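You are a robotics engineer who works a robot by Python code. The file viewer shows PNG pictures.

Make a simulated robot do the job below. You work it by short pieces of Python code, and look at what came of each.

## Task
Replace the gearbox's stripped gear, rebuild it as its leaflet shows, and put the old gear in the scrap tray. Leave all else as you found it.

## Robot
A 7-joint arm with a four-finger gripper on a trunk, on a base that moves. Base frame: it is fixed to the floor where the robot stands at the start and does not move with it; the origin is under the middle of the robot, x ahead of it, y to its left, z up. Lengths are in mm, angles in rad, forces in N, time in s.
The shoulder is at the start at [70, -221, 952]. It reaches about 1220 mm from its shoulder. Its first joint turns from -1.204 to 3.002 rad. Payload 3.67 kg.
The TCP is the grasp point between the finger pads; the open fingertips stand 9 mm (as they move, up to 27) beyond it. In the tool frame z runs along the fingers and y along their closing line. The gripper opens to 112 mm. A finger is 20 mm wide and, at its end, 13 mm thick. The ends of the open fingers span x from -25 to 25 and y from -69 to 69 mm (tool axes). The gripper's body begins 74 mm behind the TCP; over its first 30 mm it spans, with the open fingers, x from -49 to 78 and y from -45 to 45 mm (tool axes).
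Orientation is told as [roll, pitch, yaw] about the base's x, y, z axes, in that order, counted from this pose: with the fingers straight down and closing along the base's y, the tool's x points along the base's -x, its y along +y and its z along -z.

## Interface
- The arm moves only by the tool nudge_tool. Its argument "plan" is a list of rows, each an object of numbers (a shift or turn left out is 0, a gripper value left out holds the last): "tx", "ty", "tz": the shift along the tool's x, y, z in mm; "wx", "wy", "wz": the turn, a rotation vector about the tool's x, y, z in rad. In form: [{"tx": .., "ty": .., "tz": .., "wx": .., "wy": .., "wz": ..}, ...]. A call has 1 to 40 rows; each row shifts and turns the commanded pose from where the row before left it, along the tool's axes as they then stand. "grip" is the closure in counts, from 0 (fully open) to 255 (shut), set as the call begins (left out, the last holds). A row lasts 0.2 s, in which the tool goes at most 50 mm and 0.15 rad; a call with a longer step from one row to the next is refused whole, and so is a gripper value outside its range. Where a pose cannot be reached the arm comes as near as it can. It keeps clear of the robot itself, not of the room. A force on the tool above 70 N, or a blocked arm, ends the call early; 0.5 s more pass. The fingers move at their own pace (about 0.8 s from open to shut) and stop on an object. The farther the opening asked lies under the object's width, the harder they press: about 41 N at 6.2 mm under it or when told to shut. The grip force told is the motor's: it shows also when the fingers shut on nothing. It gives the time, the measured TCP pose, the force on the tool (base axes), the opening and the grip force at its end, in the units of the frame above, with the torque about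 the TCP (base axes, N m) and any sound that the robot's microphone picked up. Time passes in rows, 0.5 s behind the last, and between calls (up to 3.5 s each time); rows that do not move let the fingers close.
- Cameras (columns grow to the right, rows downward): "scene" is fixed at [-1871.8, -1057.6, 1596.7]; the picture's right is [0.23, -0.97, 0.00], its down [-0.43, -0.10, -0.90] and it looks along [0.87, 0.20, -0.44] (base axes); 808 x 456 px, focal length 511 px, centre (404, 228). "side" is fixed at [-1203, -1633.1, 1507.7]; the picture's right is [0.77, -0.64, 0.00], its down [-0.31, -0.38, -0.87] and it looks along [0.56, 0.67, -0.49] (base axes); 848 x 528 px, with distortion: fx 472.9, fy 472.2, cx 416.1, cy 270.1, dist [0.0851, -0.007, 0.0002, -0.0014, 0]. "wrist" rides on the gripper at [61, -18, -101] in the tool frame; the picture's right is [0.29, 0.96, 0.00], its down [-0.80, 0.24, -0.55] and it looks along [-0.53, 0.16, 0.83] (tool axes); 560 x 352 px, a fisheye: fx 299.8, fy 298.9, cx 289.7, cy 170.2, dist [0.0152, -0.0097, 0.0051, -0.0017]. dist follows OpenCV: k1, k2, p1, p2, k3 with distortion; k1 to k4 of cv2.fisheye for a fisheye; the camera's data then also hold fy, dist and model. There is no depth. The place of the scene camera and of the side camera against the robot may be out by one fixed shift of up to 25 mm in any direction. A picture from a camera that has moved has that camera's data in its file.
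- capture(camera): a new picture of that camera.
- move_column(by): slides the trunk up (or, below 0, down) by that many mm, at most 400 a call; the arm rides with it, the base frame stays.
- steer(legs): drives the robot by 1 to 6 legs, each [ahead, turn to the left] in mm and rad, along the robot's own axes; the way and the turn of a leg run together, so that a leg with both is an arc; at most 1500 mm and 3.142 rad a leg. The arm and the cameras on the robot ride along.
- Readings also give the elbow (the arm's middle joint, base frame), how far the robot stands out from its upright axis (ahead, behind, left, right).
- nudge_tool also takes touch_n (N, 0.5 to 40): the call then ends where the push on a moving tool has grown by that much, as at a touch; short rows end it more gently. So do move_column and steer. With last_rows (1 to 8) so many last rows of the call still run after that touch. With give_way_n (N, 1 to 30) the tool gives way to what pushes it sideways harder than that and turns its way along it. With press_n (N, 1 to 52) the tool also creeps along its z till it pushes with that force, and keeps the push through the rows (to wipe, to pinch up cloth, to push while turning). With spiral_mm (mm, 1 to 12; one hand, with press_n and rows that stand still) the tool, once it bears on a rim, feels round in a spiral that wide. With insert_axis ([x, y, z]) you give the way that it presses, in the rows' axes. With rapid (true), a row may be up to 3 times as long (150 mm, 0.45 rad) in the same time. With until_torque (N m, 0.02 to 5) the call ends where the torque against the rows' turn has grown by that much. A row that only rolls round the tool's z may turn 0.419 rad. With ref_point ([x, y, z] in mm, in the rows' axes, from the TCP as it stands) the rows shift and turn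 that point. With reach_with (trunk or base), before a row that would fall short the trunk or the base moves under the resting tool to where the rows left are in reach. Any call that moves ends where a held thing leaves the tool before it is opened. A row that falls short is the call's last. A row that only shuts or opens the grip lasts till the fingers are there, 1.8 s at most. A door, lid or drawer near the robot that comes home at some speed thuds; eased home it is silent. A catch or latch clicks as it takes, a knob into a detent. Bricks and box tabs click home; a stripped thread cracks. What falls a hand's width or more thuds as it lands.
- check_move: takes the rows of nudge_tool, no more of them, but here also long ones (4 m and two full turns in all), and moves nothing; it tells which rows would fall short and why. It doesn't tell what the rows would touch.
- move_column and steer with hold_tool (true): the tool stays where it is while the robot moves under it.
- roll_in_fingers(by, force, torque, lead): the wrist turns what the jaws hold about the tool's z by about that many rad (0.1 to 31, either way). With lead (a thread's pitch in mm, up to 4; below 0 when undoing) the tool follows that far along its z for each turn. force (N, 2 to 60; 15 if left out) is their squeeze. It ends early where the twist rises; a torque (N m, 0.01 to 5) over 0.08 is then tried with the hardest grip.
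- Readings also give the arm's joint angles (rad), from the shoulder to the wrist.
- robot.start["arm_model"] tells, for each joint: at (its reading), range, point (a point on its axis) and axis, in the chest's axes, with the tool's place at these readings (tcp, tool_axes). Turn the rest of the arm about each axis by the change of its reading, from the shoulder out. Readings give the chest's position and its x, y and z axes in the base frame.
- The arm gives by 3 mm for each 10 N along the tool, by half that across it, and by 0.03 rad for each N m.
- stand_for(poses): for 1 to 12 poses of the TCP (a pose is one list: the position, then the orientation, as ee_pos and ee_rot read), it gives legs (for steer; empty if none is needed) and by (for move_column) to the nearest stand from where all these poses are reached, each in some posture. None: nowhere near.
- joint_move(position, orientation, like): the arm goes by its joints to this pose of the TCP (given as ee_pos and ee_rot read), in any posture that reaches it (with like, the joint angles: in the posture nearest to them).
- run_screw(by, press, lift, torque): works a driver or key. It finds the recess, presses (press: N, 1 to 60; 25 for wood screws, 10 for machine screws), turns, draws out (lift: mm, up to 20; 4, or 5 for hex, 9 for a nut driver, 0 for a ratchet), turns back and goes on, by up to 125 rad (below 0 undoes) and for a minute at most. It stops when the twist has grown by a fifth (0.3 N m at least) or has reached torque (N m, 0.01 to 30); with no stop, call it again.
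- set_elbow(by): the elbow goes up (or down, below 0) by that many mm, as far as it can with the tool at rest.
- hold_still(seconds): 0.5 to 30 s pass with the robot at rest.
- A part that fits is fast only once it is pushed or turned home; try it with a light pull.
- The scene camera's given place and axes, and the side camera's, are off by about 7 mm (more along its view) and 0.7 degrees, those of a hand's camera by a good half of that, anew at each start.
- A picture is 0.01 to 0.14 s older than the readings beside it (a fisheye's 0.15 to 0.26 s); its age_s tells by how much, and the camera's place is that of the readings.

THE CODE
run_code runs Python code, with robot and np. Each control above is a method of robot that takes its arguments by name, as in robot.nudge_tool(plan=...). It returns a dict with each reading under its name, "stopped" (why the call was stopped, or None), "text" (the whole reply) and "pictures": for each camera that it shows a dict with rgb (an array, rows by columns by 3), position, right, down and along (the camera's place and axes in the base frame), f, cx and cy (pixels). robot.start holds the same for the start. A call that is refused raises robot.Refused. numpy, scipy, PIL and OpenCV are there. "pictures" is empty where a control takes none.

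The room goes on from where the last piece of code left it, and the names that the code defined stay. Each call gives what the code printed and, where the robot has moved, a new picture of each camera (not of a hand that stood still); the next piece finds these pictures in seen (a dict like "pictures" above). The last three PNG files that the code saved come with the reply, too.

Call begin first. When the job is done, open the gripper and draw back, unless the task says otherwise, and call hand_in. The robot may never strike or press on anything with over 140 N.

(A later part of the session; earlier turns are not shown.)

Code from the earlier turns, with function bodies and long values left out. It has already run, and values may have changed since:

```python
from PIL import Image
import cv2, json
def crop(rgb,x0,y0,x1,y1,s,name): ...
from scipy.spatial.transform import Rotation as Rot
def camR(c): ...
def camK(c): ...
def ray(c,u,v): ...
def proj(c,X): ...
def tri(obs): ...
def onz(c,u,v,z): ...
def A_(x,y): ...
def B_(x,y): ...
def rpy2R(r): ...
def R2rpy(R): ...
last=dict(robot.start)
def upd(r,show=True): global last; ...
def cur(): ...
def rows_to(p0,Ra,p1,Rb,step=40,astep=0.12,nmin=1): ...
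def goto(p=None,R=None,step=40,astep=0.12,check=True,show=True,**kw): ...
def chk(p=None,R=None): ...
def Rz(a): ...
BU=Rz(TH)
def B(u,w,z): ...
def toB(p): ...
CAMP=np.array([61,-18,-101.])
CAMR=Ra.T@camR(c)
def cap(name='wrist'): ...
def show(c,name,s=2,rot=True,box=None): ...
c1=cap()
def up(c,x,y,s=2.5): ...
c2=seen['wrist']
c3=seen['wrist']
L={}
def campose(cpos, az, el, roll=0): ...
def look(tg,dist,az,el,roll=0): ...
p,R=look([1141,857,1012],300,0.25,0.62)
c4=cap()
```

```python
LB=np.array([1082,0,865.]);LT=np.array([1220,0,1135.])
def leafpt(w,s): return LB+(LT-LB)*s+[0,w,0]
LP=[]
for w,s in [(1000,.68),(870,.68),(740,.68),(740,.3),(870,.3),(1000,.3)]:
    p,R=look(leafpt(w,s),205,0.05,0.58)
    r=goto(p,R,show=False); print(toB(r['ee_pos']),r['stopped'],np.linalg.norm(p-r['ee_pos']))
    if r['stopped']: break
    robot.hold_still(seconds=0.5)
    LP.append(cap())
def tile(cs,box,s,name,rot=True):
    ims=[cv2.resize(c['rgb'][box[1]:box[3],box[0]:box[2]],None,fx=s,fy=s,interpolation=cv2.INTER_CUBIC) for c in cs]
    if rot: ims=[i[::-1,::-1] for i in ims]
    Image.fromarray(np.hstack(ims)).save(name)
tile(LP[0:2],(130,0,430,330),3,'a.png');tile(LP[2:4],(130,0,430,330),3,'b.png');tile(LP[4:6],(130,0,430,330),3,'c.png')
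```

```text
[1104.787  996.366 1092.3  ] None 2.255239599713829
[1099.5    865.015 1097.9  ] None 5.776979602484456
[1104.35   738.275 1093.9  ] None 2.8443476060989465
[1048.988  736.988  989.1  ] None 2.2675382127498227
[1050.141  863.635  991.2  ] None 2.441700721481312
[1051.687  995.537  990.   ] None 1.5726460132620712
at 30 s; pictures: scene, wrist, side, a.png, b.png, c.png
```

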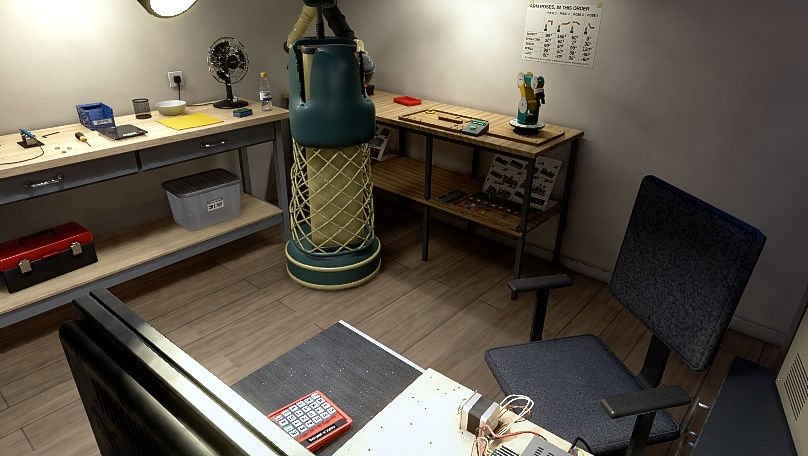

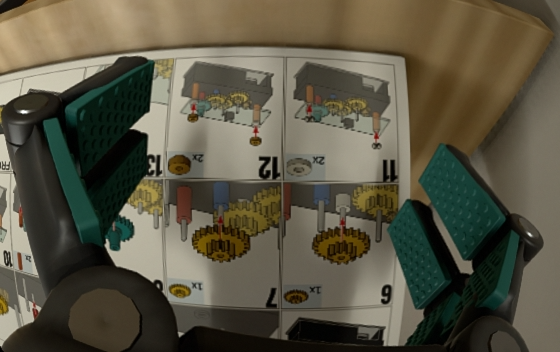

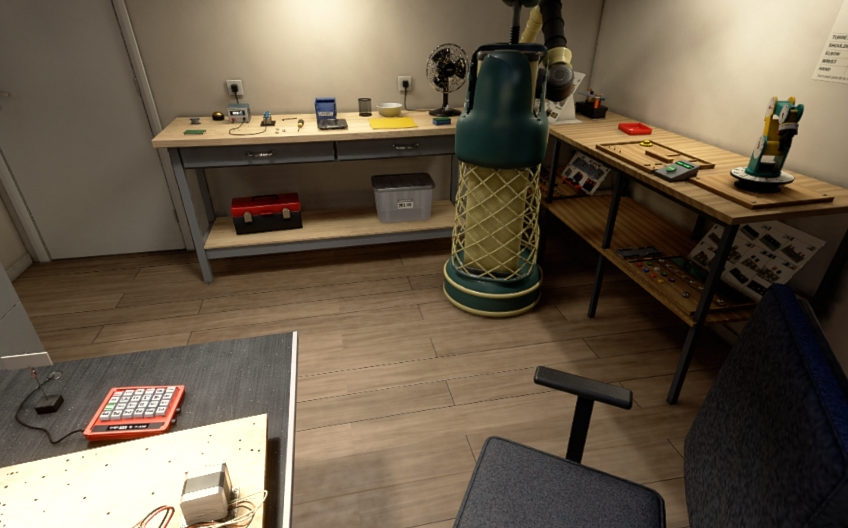

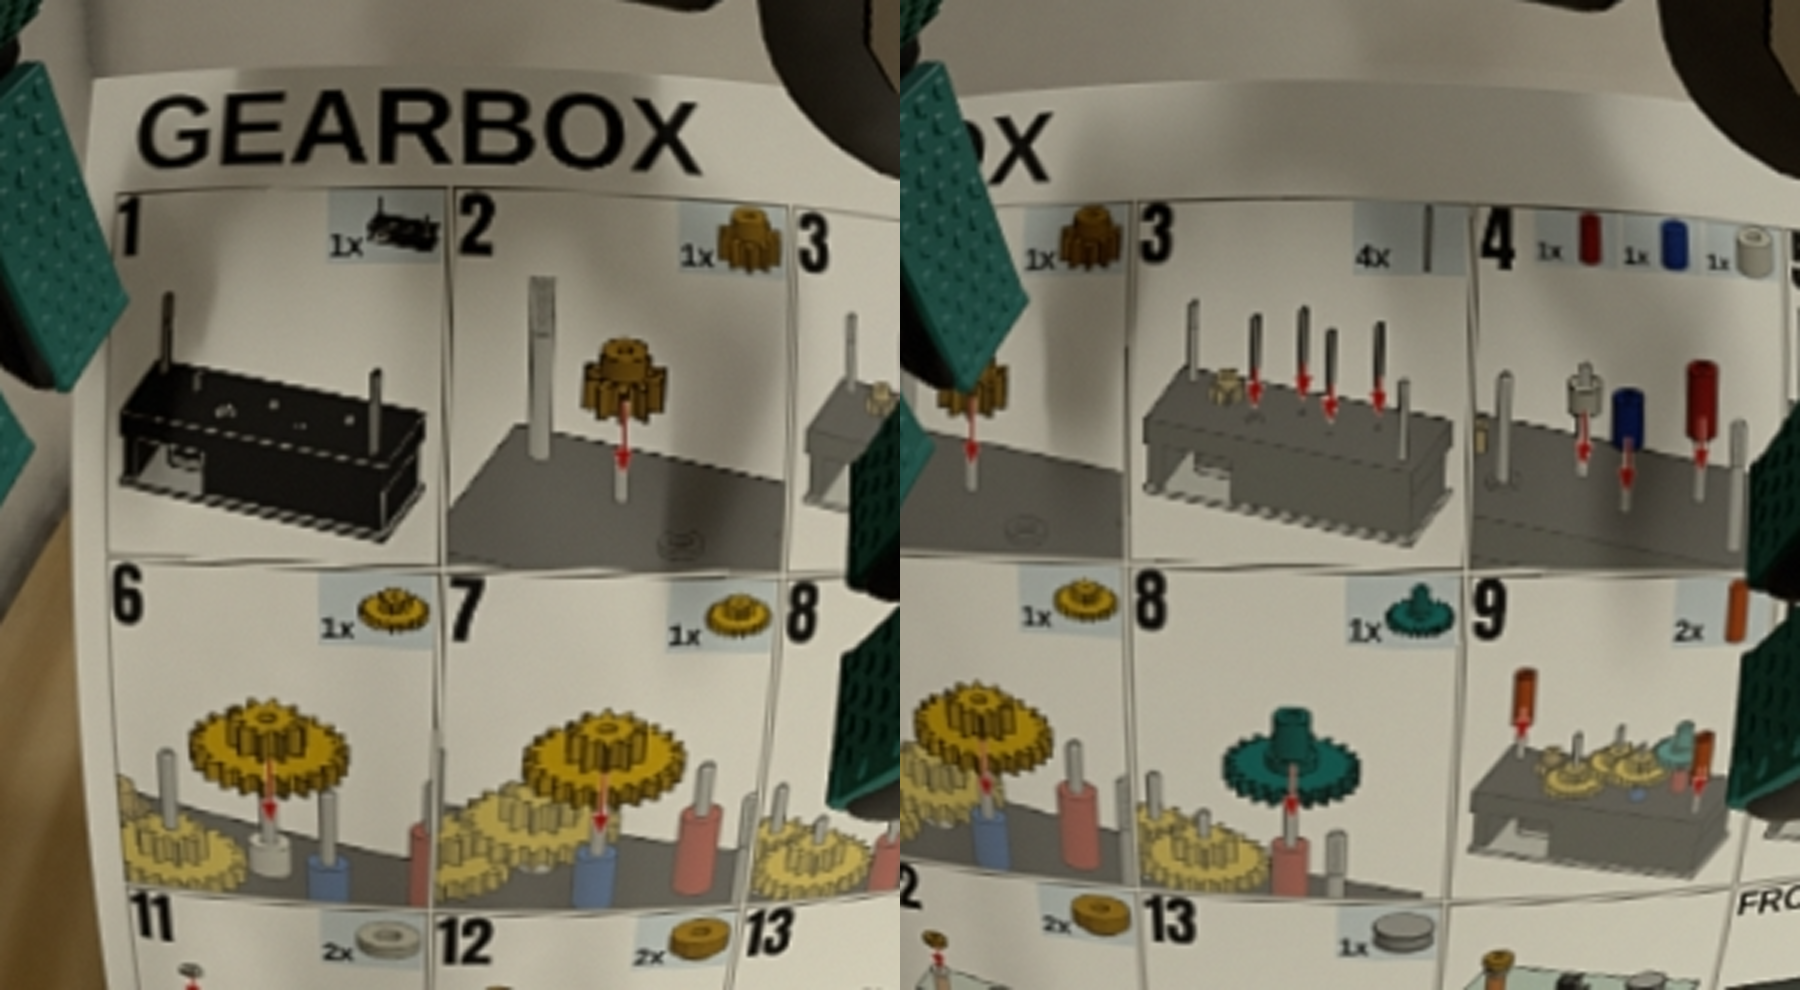

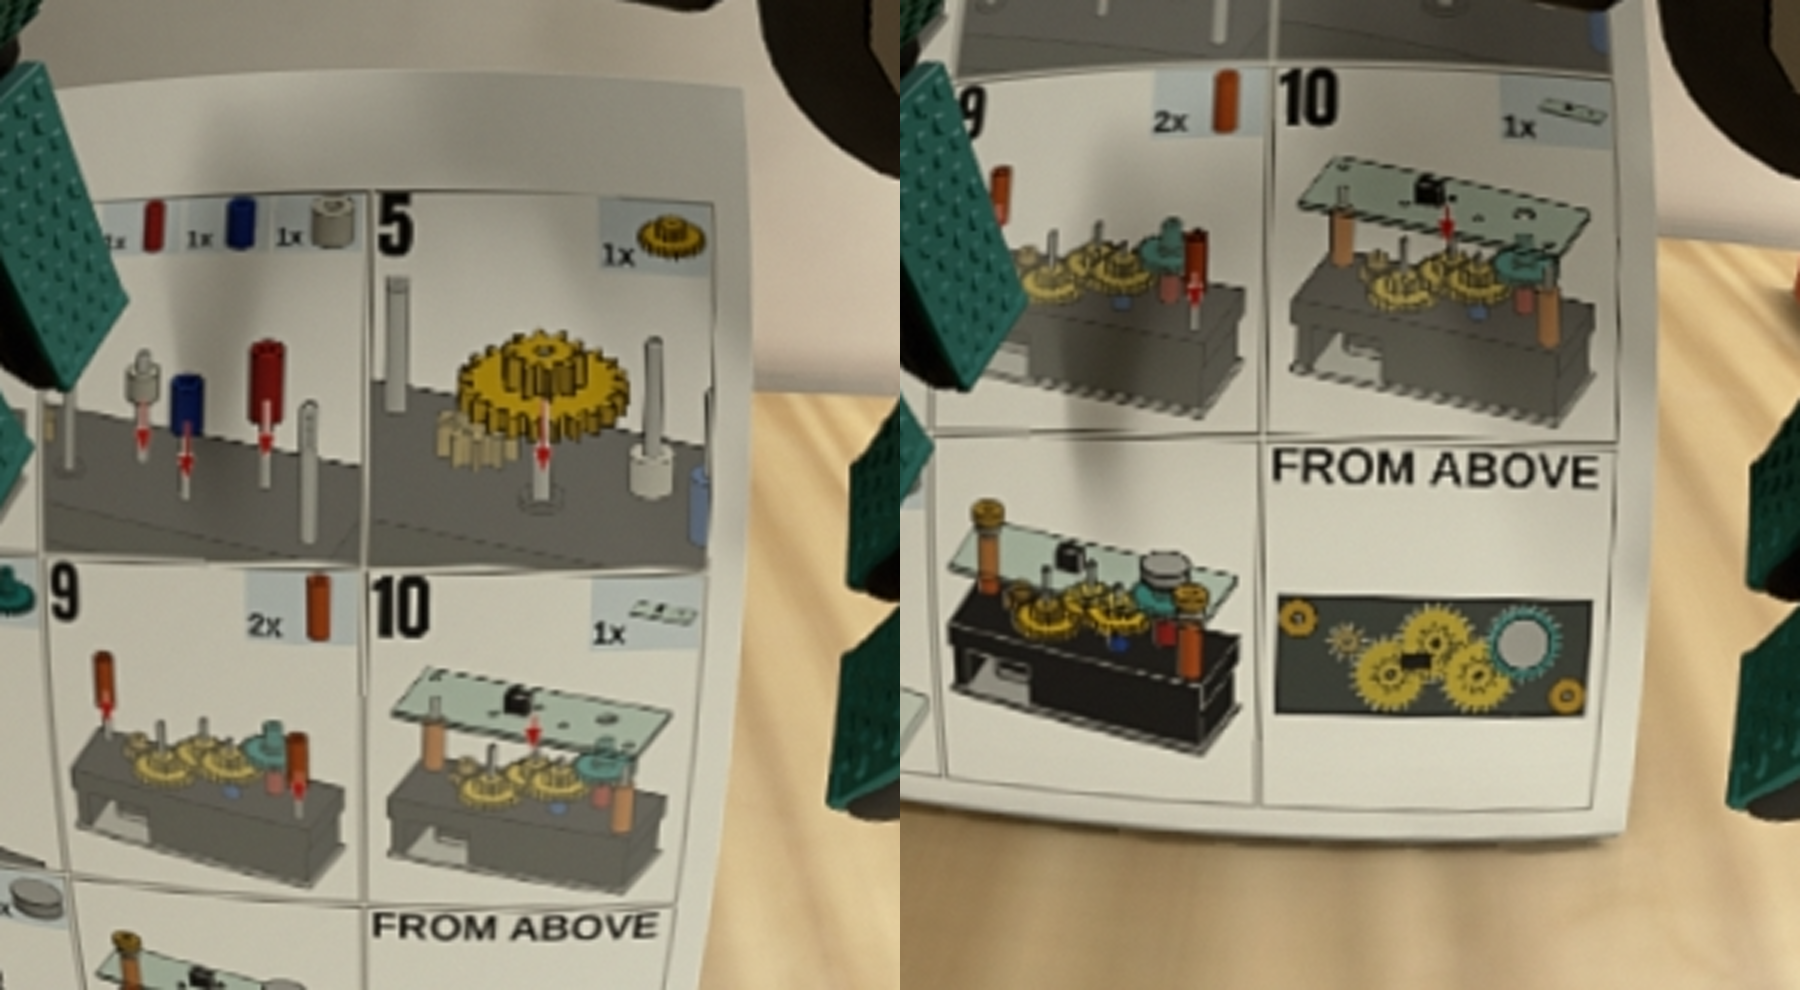

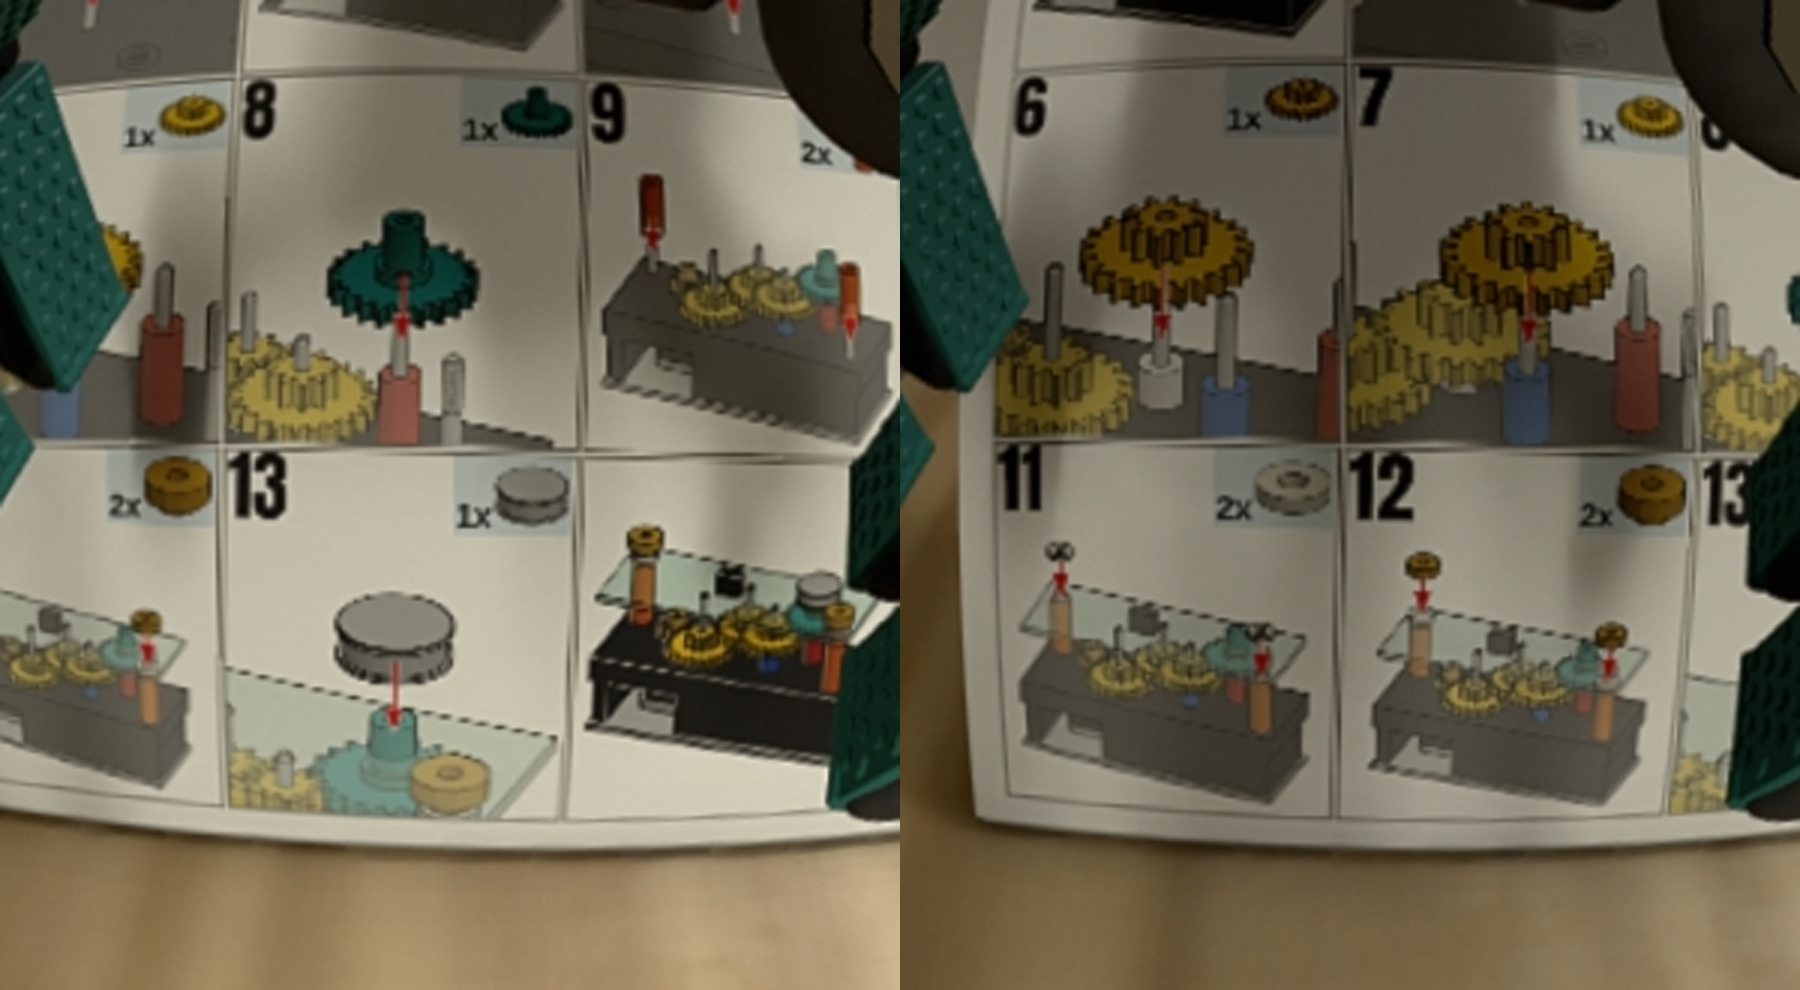

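```python
goto(B(1000,900,1130),show=False)
goto(B(1020,800,1280),show=False)
def RB(yaw,pitch=0,roll=0): return BU@rpy2R([roll,pitch,yaw])
p,R=B(1330,640,1230),RB(np.pi/2-0.293)
chk(p,R); goto(p,R); print(last['joint angles'],toB(last['elbow']))
c5=cap(); show(c5,'a.png',3)
```

```text
every row is in reach
t 38.2 pos [1472.2, -86.7, 1229.6] rot [-0.004, 0.002, 0.771] F [-0.1, 0.5, 0.0] M [-0.03, -0.01, -0.01] open 111.9 ff 0.1 stop None
    ["joints allow a turn about the tool's z of: [4.014, -3.316]"]
[2.859, 0.864, 0.387, 1.759, -0.908, -1.473, 0.216] [1264.822  167.238 1477.6  ]
at 38 s; pictures: scene, wrist, side, a.png
```

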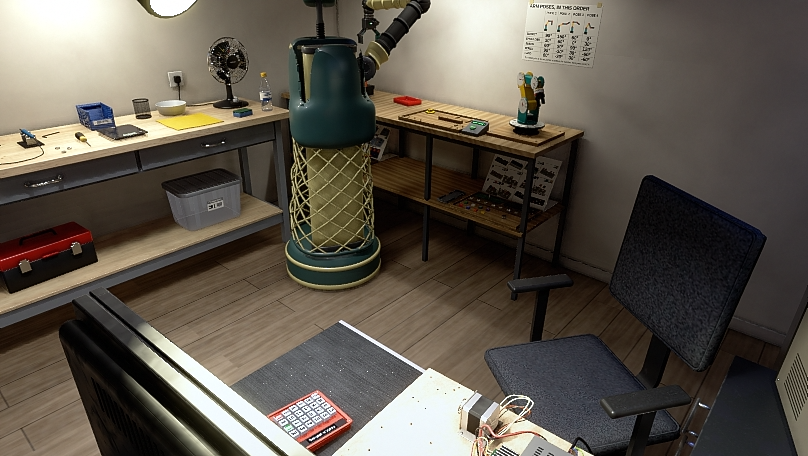

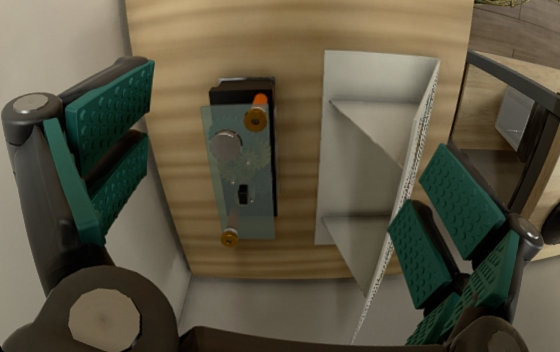

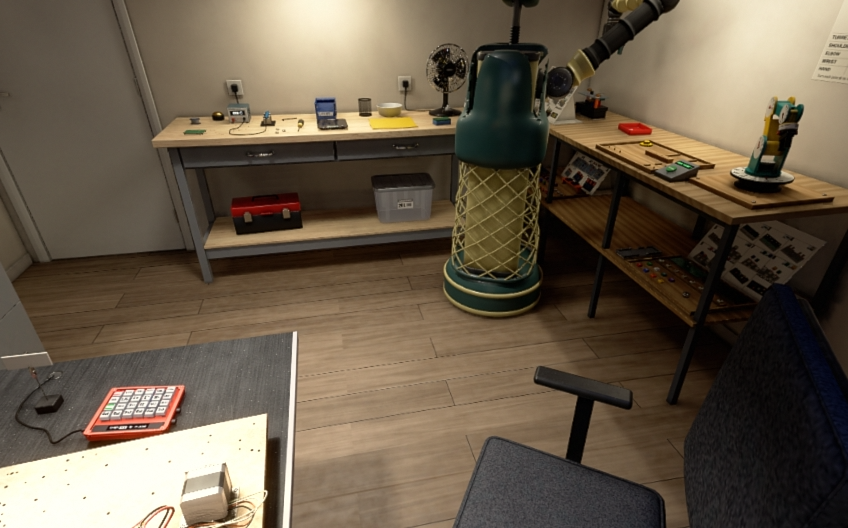

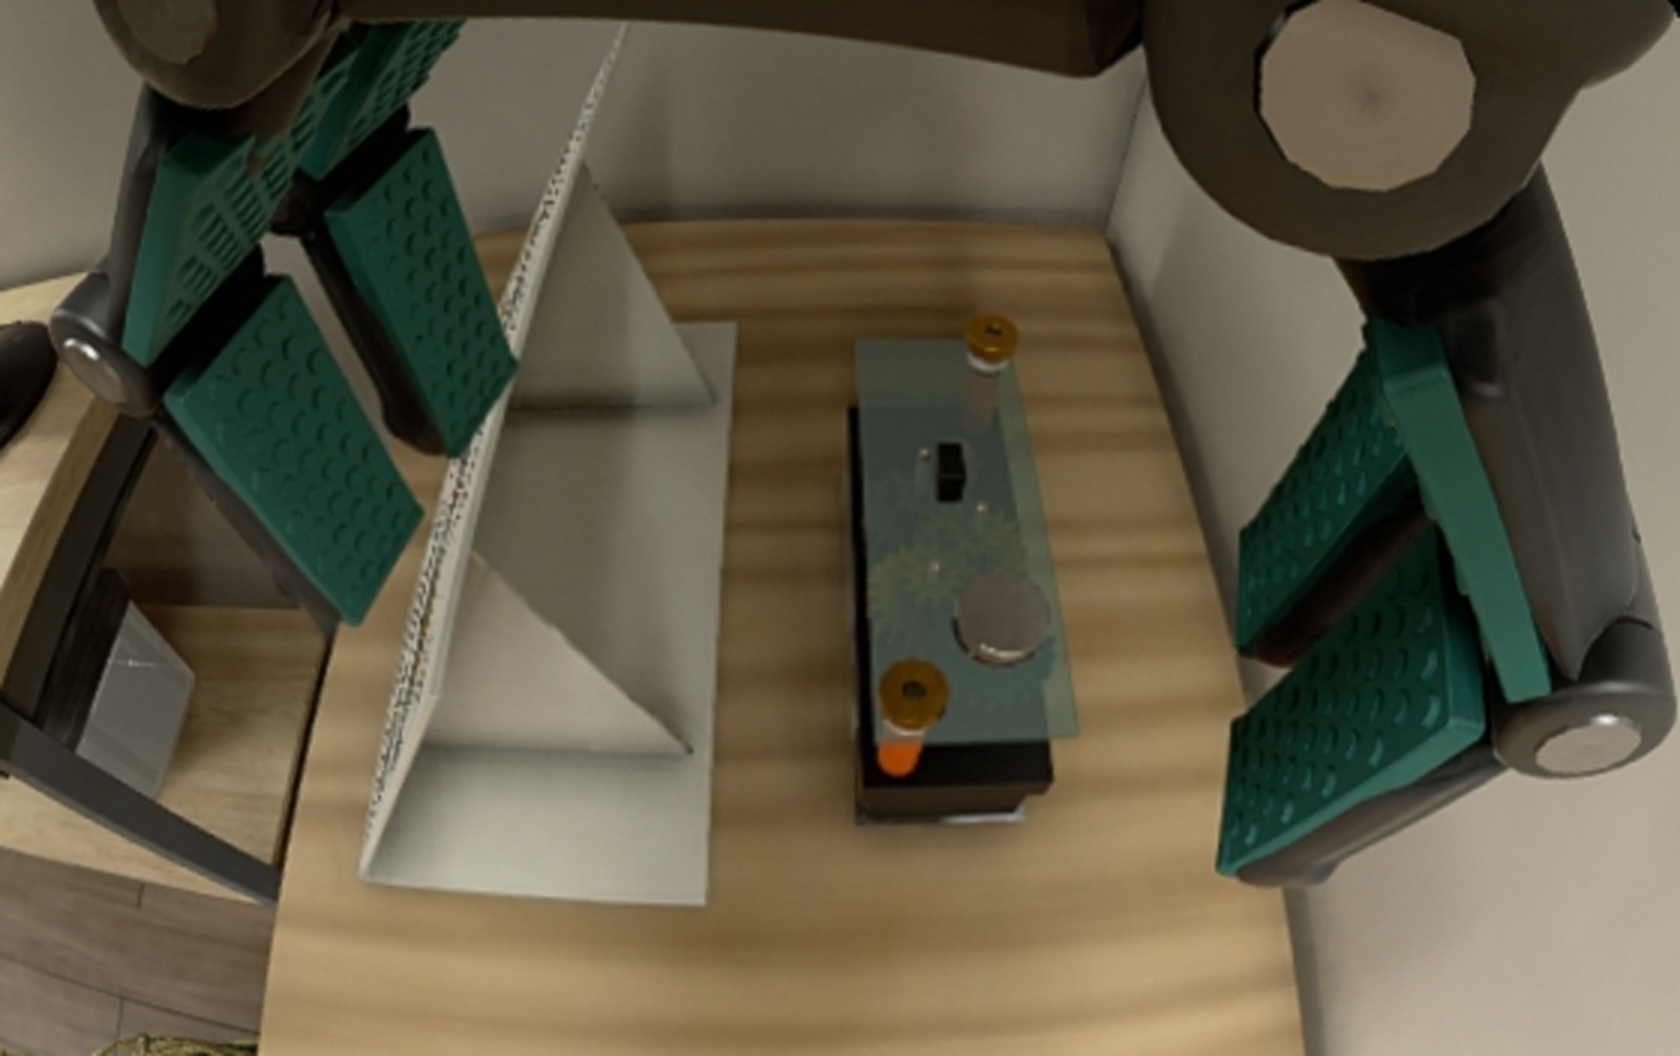

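```python
def n5(x,y): return up(c5,x,y,3)
print(toB(tri([n5(914,690),up(c1,513,455)])[0]),tri([n5(914,690),up(c1,513,455)])[1])
for n,a,z in [('nutA',(914,690),1012),('nutB',(992,332),1012),('pulley',(1002,612),1012),('handle',(950,465),1012),('wall',(1240,700),865),('wall',(1110,235),865),('stand',(706,903),865)]:
    print(n,toB(onz(*n5(*a),z)))
V=[]
def snap():
    robot.hold_still(seconds=0.5)
    r=robot.capture(camera='wrist'); c=dict(r['pictures']['wrist']); 
    q=robot.hold_still(seconds=0.5) if 'ee_pos' not in r else r
    upd(q,False); c['p'],c['R']=cur(); c['q']=list(q['joint angles']); V.append(c); return c
goto(B(1390,760,1110),RB(np.pi/2)); c=snap(); show(c,'a.png',3)
```

```text
[1370.789  723.356 1008.393] [0.912 0.912]
nutA [1370.603  720.805 1012.   ]
nutB [1425.113  922.606 1012.   ]
pulley [1409.118  755.482 1012.   ]
handle [1393.909  832.377 1012.   ]
wall [1590.25   774.101  865.   ]
wall [1597.699 1218.976  865.   ]
stand [1277.734  664.276  865.   ]
t 39.8 pos [1582.1, -9.9, 1112.6] rot [0.001, 0.003, 1.064] F [0.1, -0.4, -0.1] M [0.04, -0.02, 0.01] open 111.9 ff 0.1 stop None
    ["joints allow a turn about the tool's z of: [4.363, -2.967]"]
at 41 s; pictures: scene, wrist, side, a.png
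```

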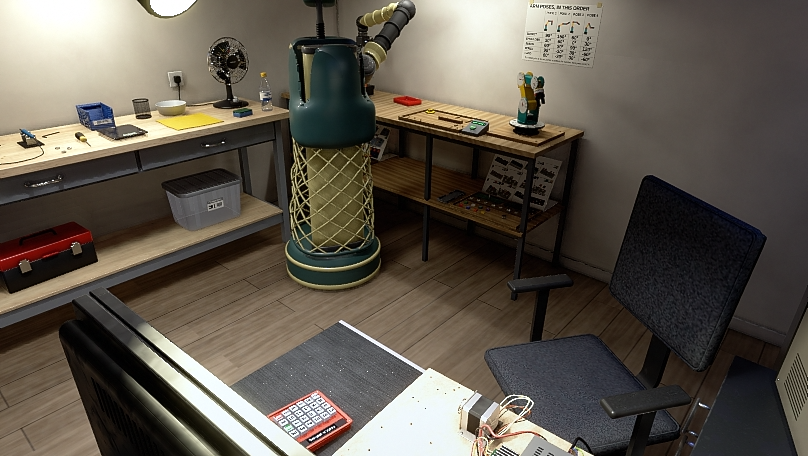

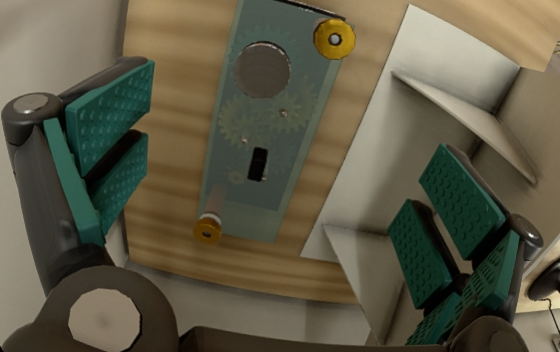

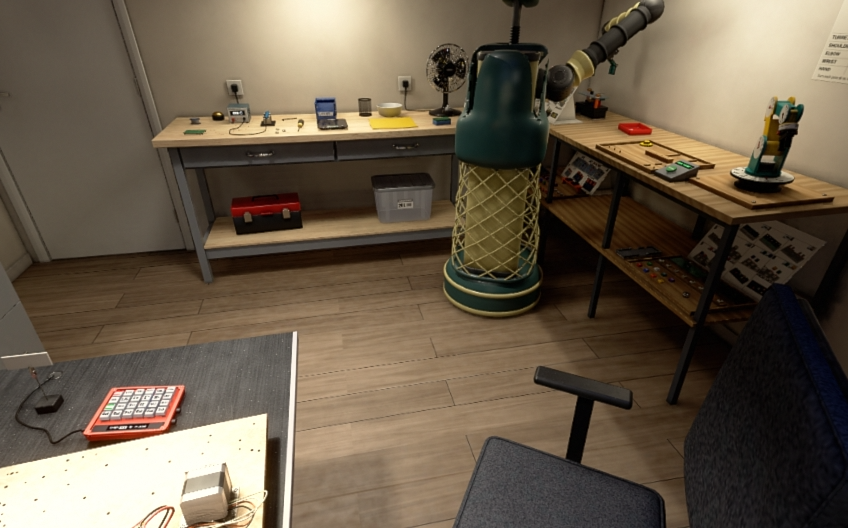

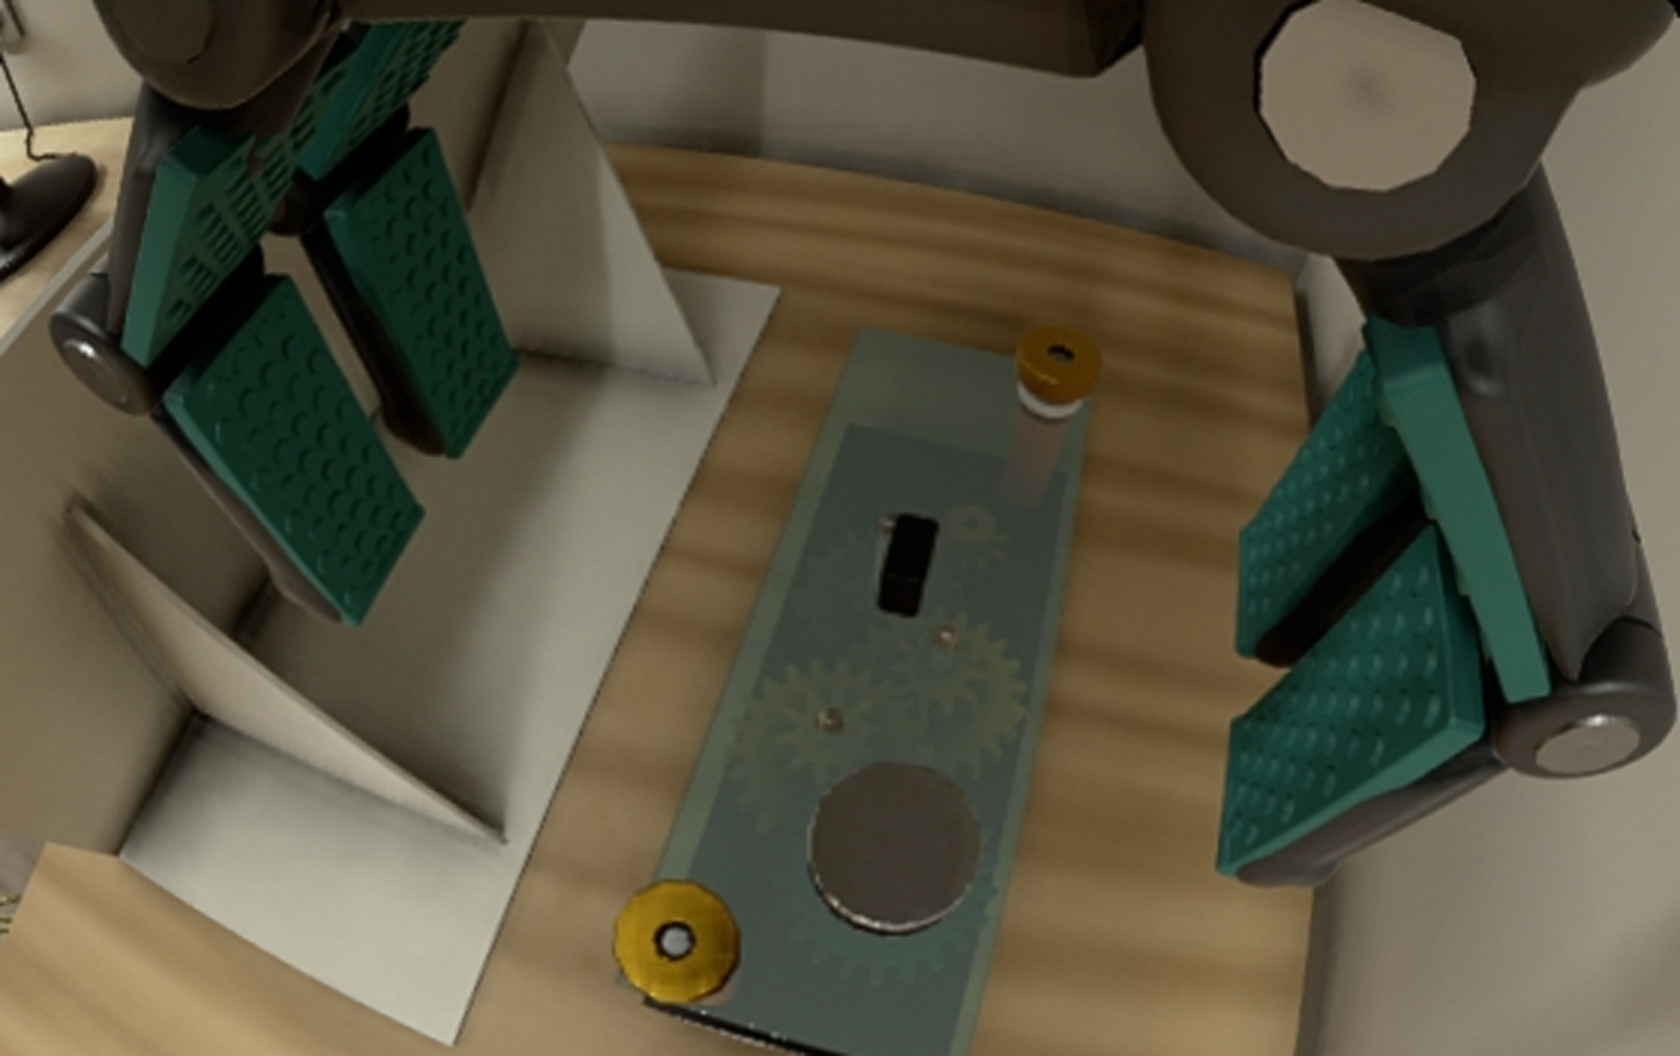

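```python
poses=[((1400,730,1070),(np.pi/2,0,0)),((1390,760,1080),(np.pi/2+0.8,0,0)),((1430,790,1090),(np.pi,0,0)),((1400,860,1090),(np.pi/2+1.9,0,0)),((1390,800,1080),(np.pi/2-0.8,0,0)),((1380,800,1110),(0,0.0,0)),((1400,700,1070),(np.pi/2-0.3,-0.45,0)),((1400,820,1080),(np.pi/2,0.3,0.0)),((1420,780,1080),(np.pi/2,0.0,-0.3))]
for pp,(y,pi,ro) in poses:
    r=goto(B(*pp),RB(y,pi,ro),show=False)
    c=snap(); print(len(V)-1,toB(c['p']),r['stopped'],np.round(c['q'],2),toB(last['elbow']))
    if r['stopped']: break
def sheet(cs,name,s=1.5,cols=2,box=(0,0,560,352)):
    ims=[cv2.resize(c['rgb'][box[1]:box[3],box[0]:box[2]],None,fx=s,fy=s,interpolation=cv2.INTER_CUBIC) for c in cs]
    while len(ims)%cols: ims.append(ims[0]*0)
    Image.fromarray(np.vstack([np.hstack(ims[i:i+cols]) for i in range(0,len(ims),cols)])).save(name)
sheet(V[1:10],'a.png',1,3)
```

```text
1 [1399.046  729.029 1070.6  ] None [ 2.48  0.84  0.47  1.59 -1.   -1.27 -0.13] [1308.048  272.783 1412.9  ]
2 [1391.542  759.988 1079.7  ] None [ 2.39  0.85  0.61  1.54 -1.04 -1.34 -0.9 ] [1318.454  292.537 1397.7  ]
3 [1431.866  789.527 1088.6  ] None [ 2.27  0.84  0.74  1.39 -1.08 -1.41 -1.72] [1322.632  327.594 1370.3  ]
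4 [1399.738  859.998 1088.2  ] None [ 2.18  0.71  0.81  1.27 -1.04 -1.42 -2.03] [1303.36  391.83 1366.7 ]
5 [1389.859  801.052 1082.3  ] None [ 2.44  0.62  0.35  1.46 -0.76 -1.18  0.56] [1254.994  361.934 1462.   ]
6 [1379.778  799.218 1108.7  ] None [ 2.51  0.51  0.21  1.46 -0.59 -1.15  1.24] [1210.66   379.489 1504.6  ]
7 [1397.99   700.288 1070.9  ] None [ 2.8   0.93  0.15  1.88 -1.18 -0.74  0.28] [1292.197  161.645 1435.8  ]
8 [1401.819  821.1   1079.3  ] None [ 2.27  0.51  0.43  1.2  -0.78 -1.52 -0.28] [1246.657  451.14  1421.3  ]
9 [1419.13   780.951 1081.7  ] None [ 2.5   0.61  0.31  1.58 -1.1  -1.09 -0.04] [1247.089  348.378 1476.5  ]
at 69 s; pictures: scene, wrist, side, a.png
```

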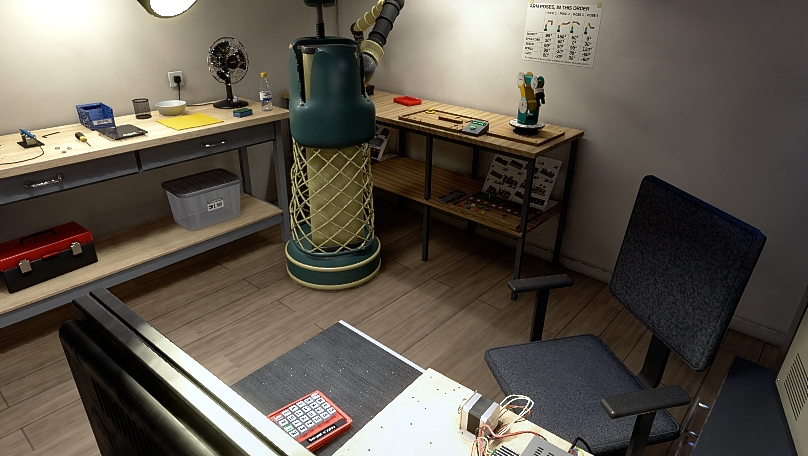

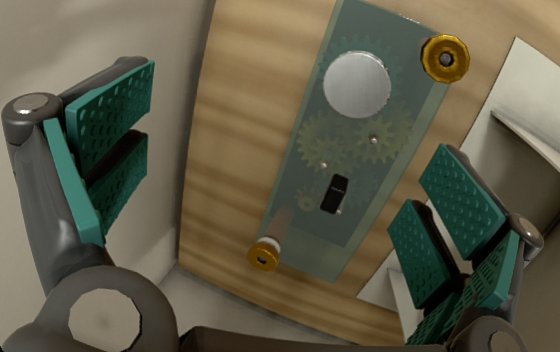

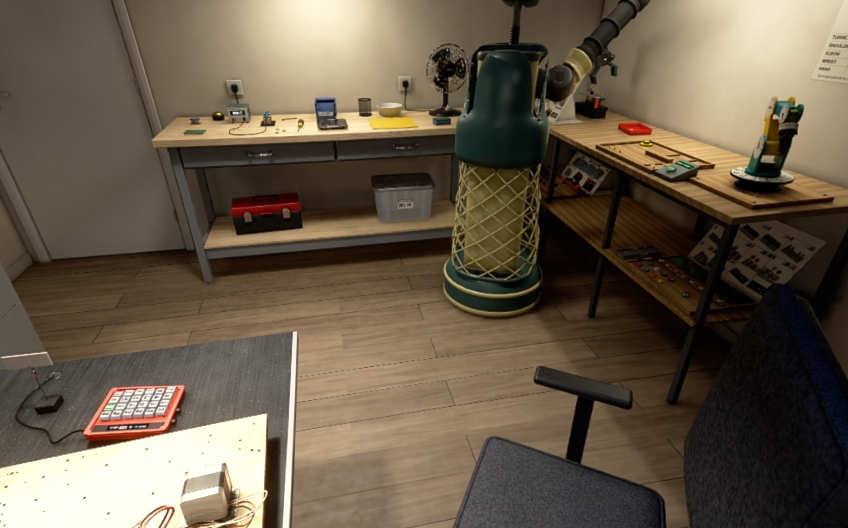

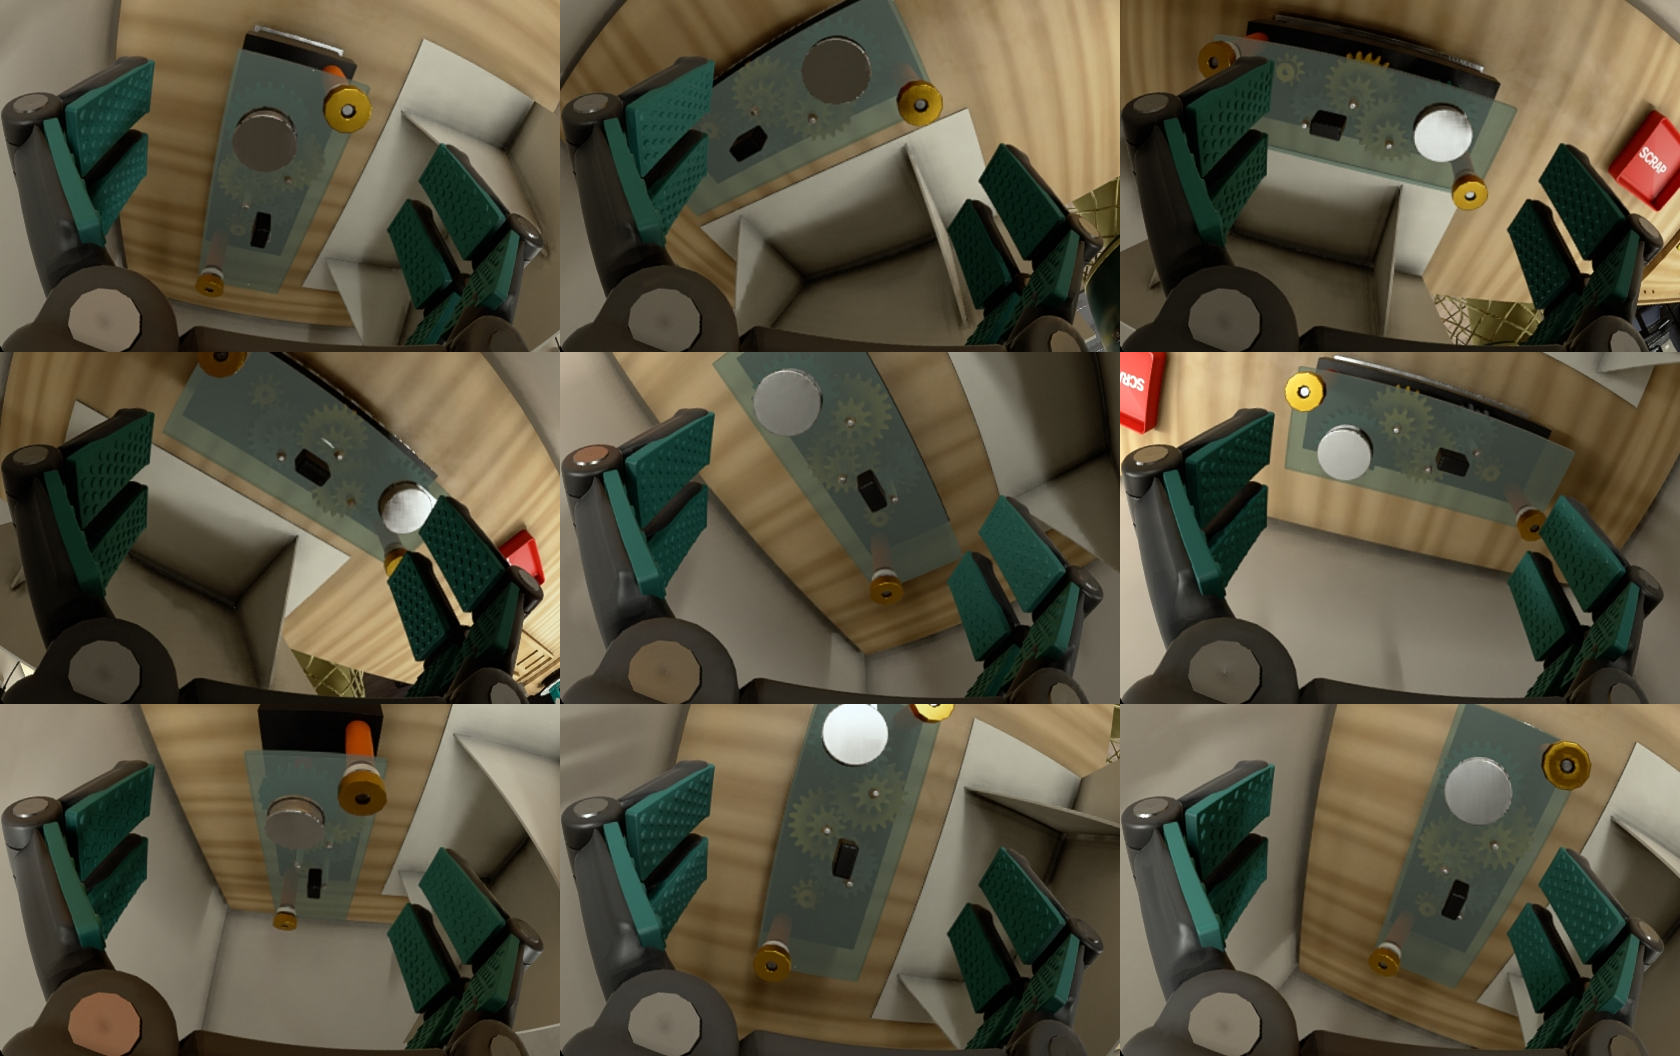

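```python
from scipy.optimize import least_squares
O={1:dict(nA=(348,110),nB=(209,287),pu=(264,142),s3=(289,180),s2=(247,205),sn=(423,39),sf=(303,287),gn=(402,112),gf=(326,259)),
2:dict(nA=(361,104),pu=(276,70),s3=(252,120),s2=(193,114),sn=(408,110),sf=(141,226),gn=(346,143),gf=(181,216)),
3:dict(nA=(350,195),nB=(92,62),pu=(323,133),s3=(269,146),s2=(233,105),s1=(184,126),gn=(281,185)),
4:dict(s1=(281,104),s2=(339,103),s3=(351,150),pu=(406,158),sf=(76,48),sn=(350,203),gn=(297,185)),
5:dict(nB=(327,241),pu=(228,51),s3=(290,71),s2=(283,127),s1=(334,147)),
6:dict(nA=(184,40),nB=(413,176),pu=(224,102),s3=(276,78),s2=(307,117),s1=(357,101)),
7:dict(nA=(363,94),nB=(285,218),pu=(294,121),sf=(382,190),gn=(454,31),gf=(400,169)),
8:dict(nB=(212,261),pu=(294,30),s3=(314,89),s2=(267,127),s1=(290,180),sn=(415,15),sf=(311,314),gn=(406,85),gf=(339,270)),
9:dict(nA=(446,61),nB=(262,260),pu=(357,87),s3=(374,141),s2=(324,165),s1=(339,212),sn=(515,38),sf=(356,297))}
for c in V: print(c['R'].T@(c['position']-c['p']), Rot.from_matrix((c['R'].T@camR(c))@CAMR.T).as_rotvec())
CP0=np.mean([c['R'].T@(c['position']-c['p']) for c in V],0)
CR0=Rot.from_matrix([c['R'].T@camR(c) for c in V]).mean().as_matrix()
CAL=np.zeros(6)
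def cal(c,x=None):
    x=CAL if x is None else x
    d=dict(c); Rc=c['R']@CR0@Rot.from_rotvec(x[3:6]).as_matrix()
    d['position']=c['p']+c['R']@(CP0+x[:3]); d['right'],d['down'],d['along']=Rc.T; return d
def BA(O):
    names=sorted({n for o in O.values() for n in o})
    X0=np.array([tri([(cal(V[i]),*o[n]) for i,o in O.items() if n in o])[0] for n in names])
    def f(x):
        X=x[6:].reshape(-1,3);r=[]
        for i,o in O.items():
            c=cal(V[i],x[:6]); ns=list(o); r.append((proj(c,X[[names.index(n) for n in ns]])-np.array([o[n] for n in ns])).ravel())
        return np.concatenate(r+[x[:3]/8,x[3:6]/0.015])
    s=least_squares(f,np.r_[CAL,X0.ravel()],loss='soft_l1',x_scale=np.r_[1,1,1,.003,.003,.003,np.ones(X0.size)])
    print('rms',np.sqrt(np.mean(s.fun**2)),'cal',s.x[:3],s.x[3:6]*1000, 'sd',np.sqrt(np.diag(np.linalg.inv(s.jac.T@s.jac)))[:6])
    k=0
    for i,o in O.items():
        r=s.fun[k:k+2*len(o)].reshape(-1,2);k+=2*len(o); print(i,r.mean(0),np.abs(r).max())
    return s.x[:6],dict(zip(names,s.x[6:].reshape(-1,3)))
CAL,X=BA(O)
for n in X: print(n,toB(X[n]))
def patches(O,name,h=12,s=6):
    names=sorted({n for o in O.values() for n in o}); rows=[]
    for i,o in O.items():
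        row=[]
        for n in names:
            if n in o:
                u,v=o[n]; M=np.array([[s,0,-(u-h)*s],[0,s,-(v-h)*s]],float)
                im=cv2.warpAffine(V[i]['rgb'],M,(2*h*s,2*h*s),flags=cv2.INTER_CUBIC)
                im=np.clip(im*1.4,0,255).astype(np.uint8)
                cv2.drawMarker(im,(h*s,h*s),(255,0,0),cv2.MARKER_CROSS,10,1); cv2.putText(im,f'{i}{n}',(2,12),0,.45,(0,255,255),1)
            else: im=np.zeros((2*h*s,2*h*s,3),np.uint8)
            row.append(im)
        rows.append(np.hstack(row))
    Image.fromarray(np.vstack(rows)).save(name)
patches(O,'a.png')
```

```text
[  59.512  -19.353 -101.741] [ 0.001 -0.002 -0.002]
[  60.432  -20.241 -101.119] [-0.    -0.002 -0.   ]
[  62.429  -20.107 -100.843] [-0.001 -0.001  0.002]
[  60.252  -18.646 -101.307] [-0.001 -0.003 -0.001]
[  62.865  -17.87  -101.743] [-0.    -0.002 -0.002]
[ 61.257 -19.927 -99.724] [-0.    -0.003 -0.001]
[  60.707  -19.335 -102.302] [-0.002 -0.003 -0.004]
[  61.428  -21.216 -100.969] [ 0.001 -0.003 -0.003]
[  60.767  -18.029 -101.465] [-0.001 -0.002 -0.002]
[  63.883  -19.335 -102.221] [-0.001 -0.003 -0.001]
rms 1.5012823593140552 cal [-2.503  3.857  9.305] [ -7.19  -11.927  10.719] sd [0.89  0.84  1.312 0.004 0.004 0.005]
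1 [-1.609 -0.175] 3.244542829837883
2 [ 0.124 -0.39 ] 2.4458622332687696
3 [-0.281  0.472] 1.8889541268399057
4 [-0.155  0.177] 2.1078138138550457
5 [-0.488 -0.579] 1.1567984748410822
6 [2.263 0.324] 4.296886258337906
7 [-1.606  0.444] 2.9009011540520078
8 [1.226 1.253] 2.649552049190433
9 [ 0.617 -3.427] 5.508566901386246
gf [1267.872  997.209  876.731]
gn [1263.35   753.046  867.512]
nA [1367.075  723.868 1005.287]
nB [1424.643  925.061 1004.692]
pu [1407.587  759.59   999.783]
s1 [1383.929  855.275  989.672]
s2 [1407.832  823.626  989.556]
s3 [1383.699  791.767  989.838]
sf [1277.908 1083.566  871.529]
sn [1275.15   670.724  866.826]
at 69 s; pictures: a.png
```

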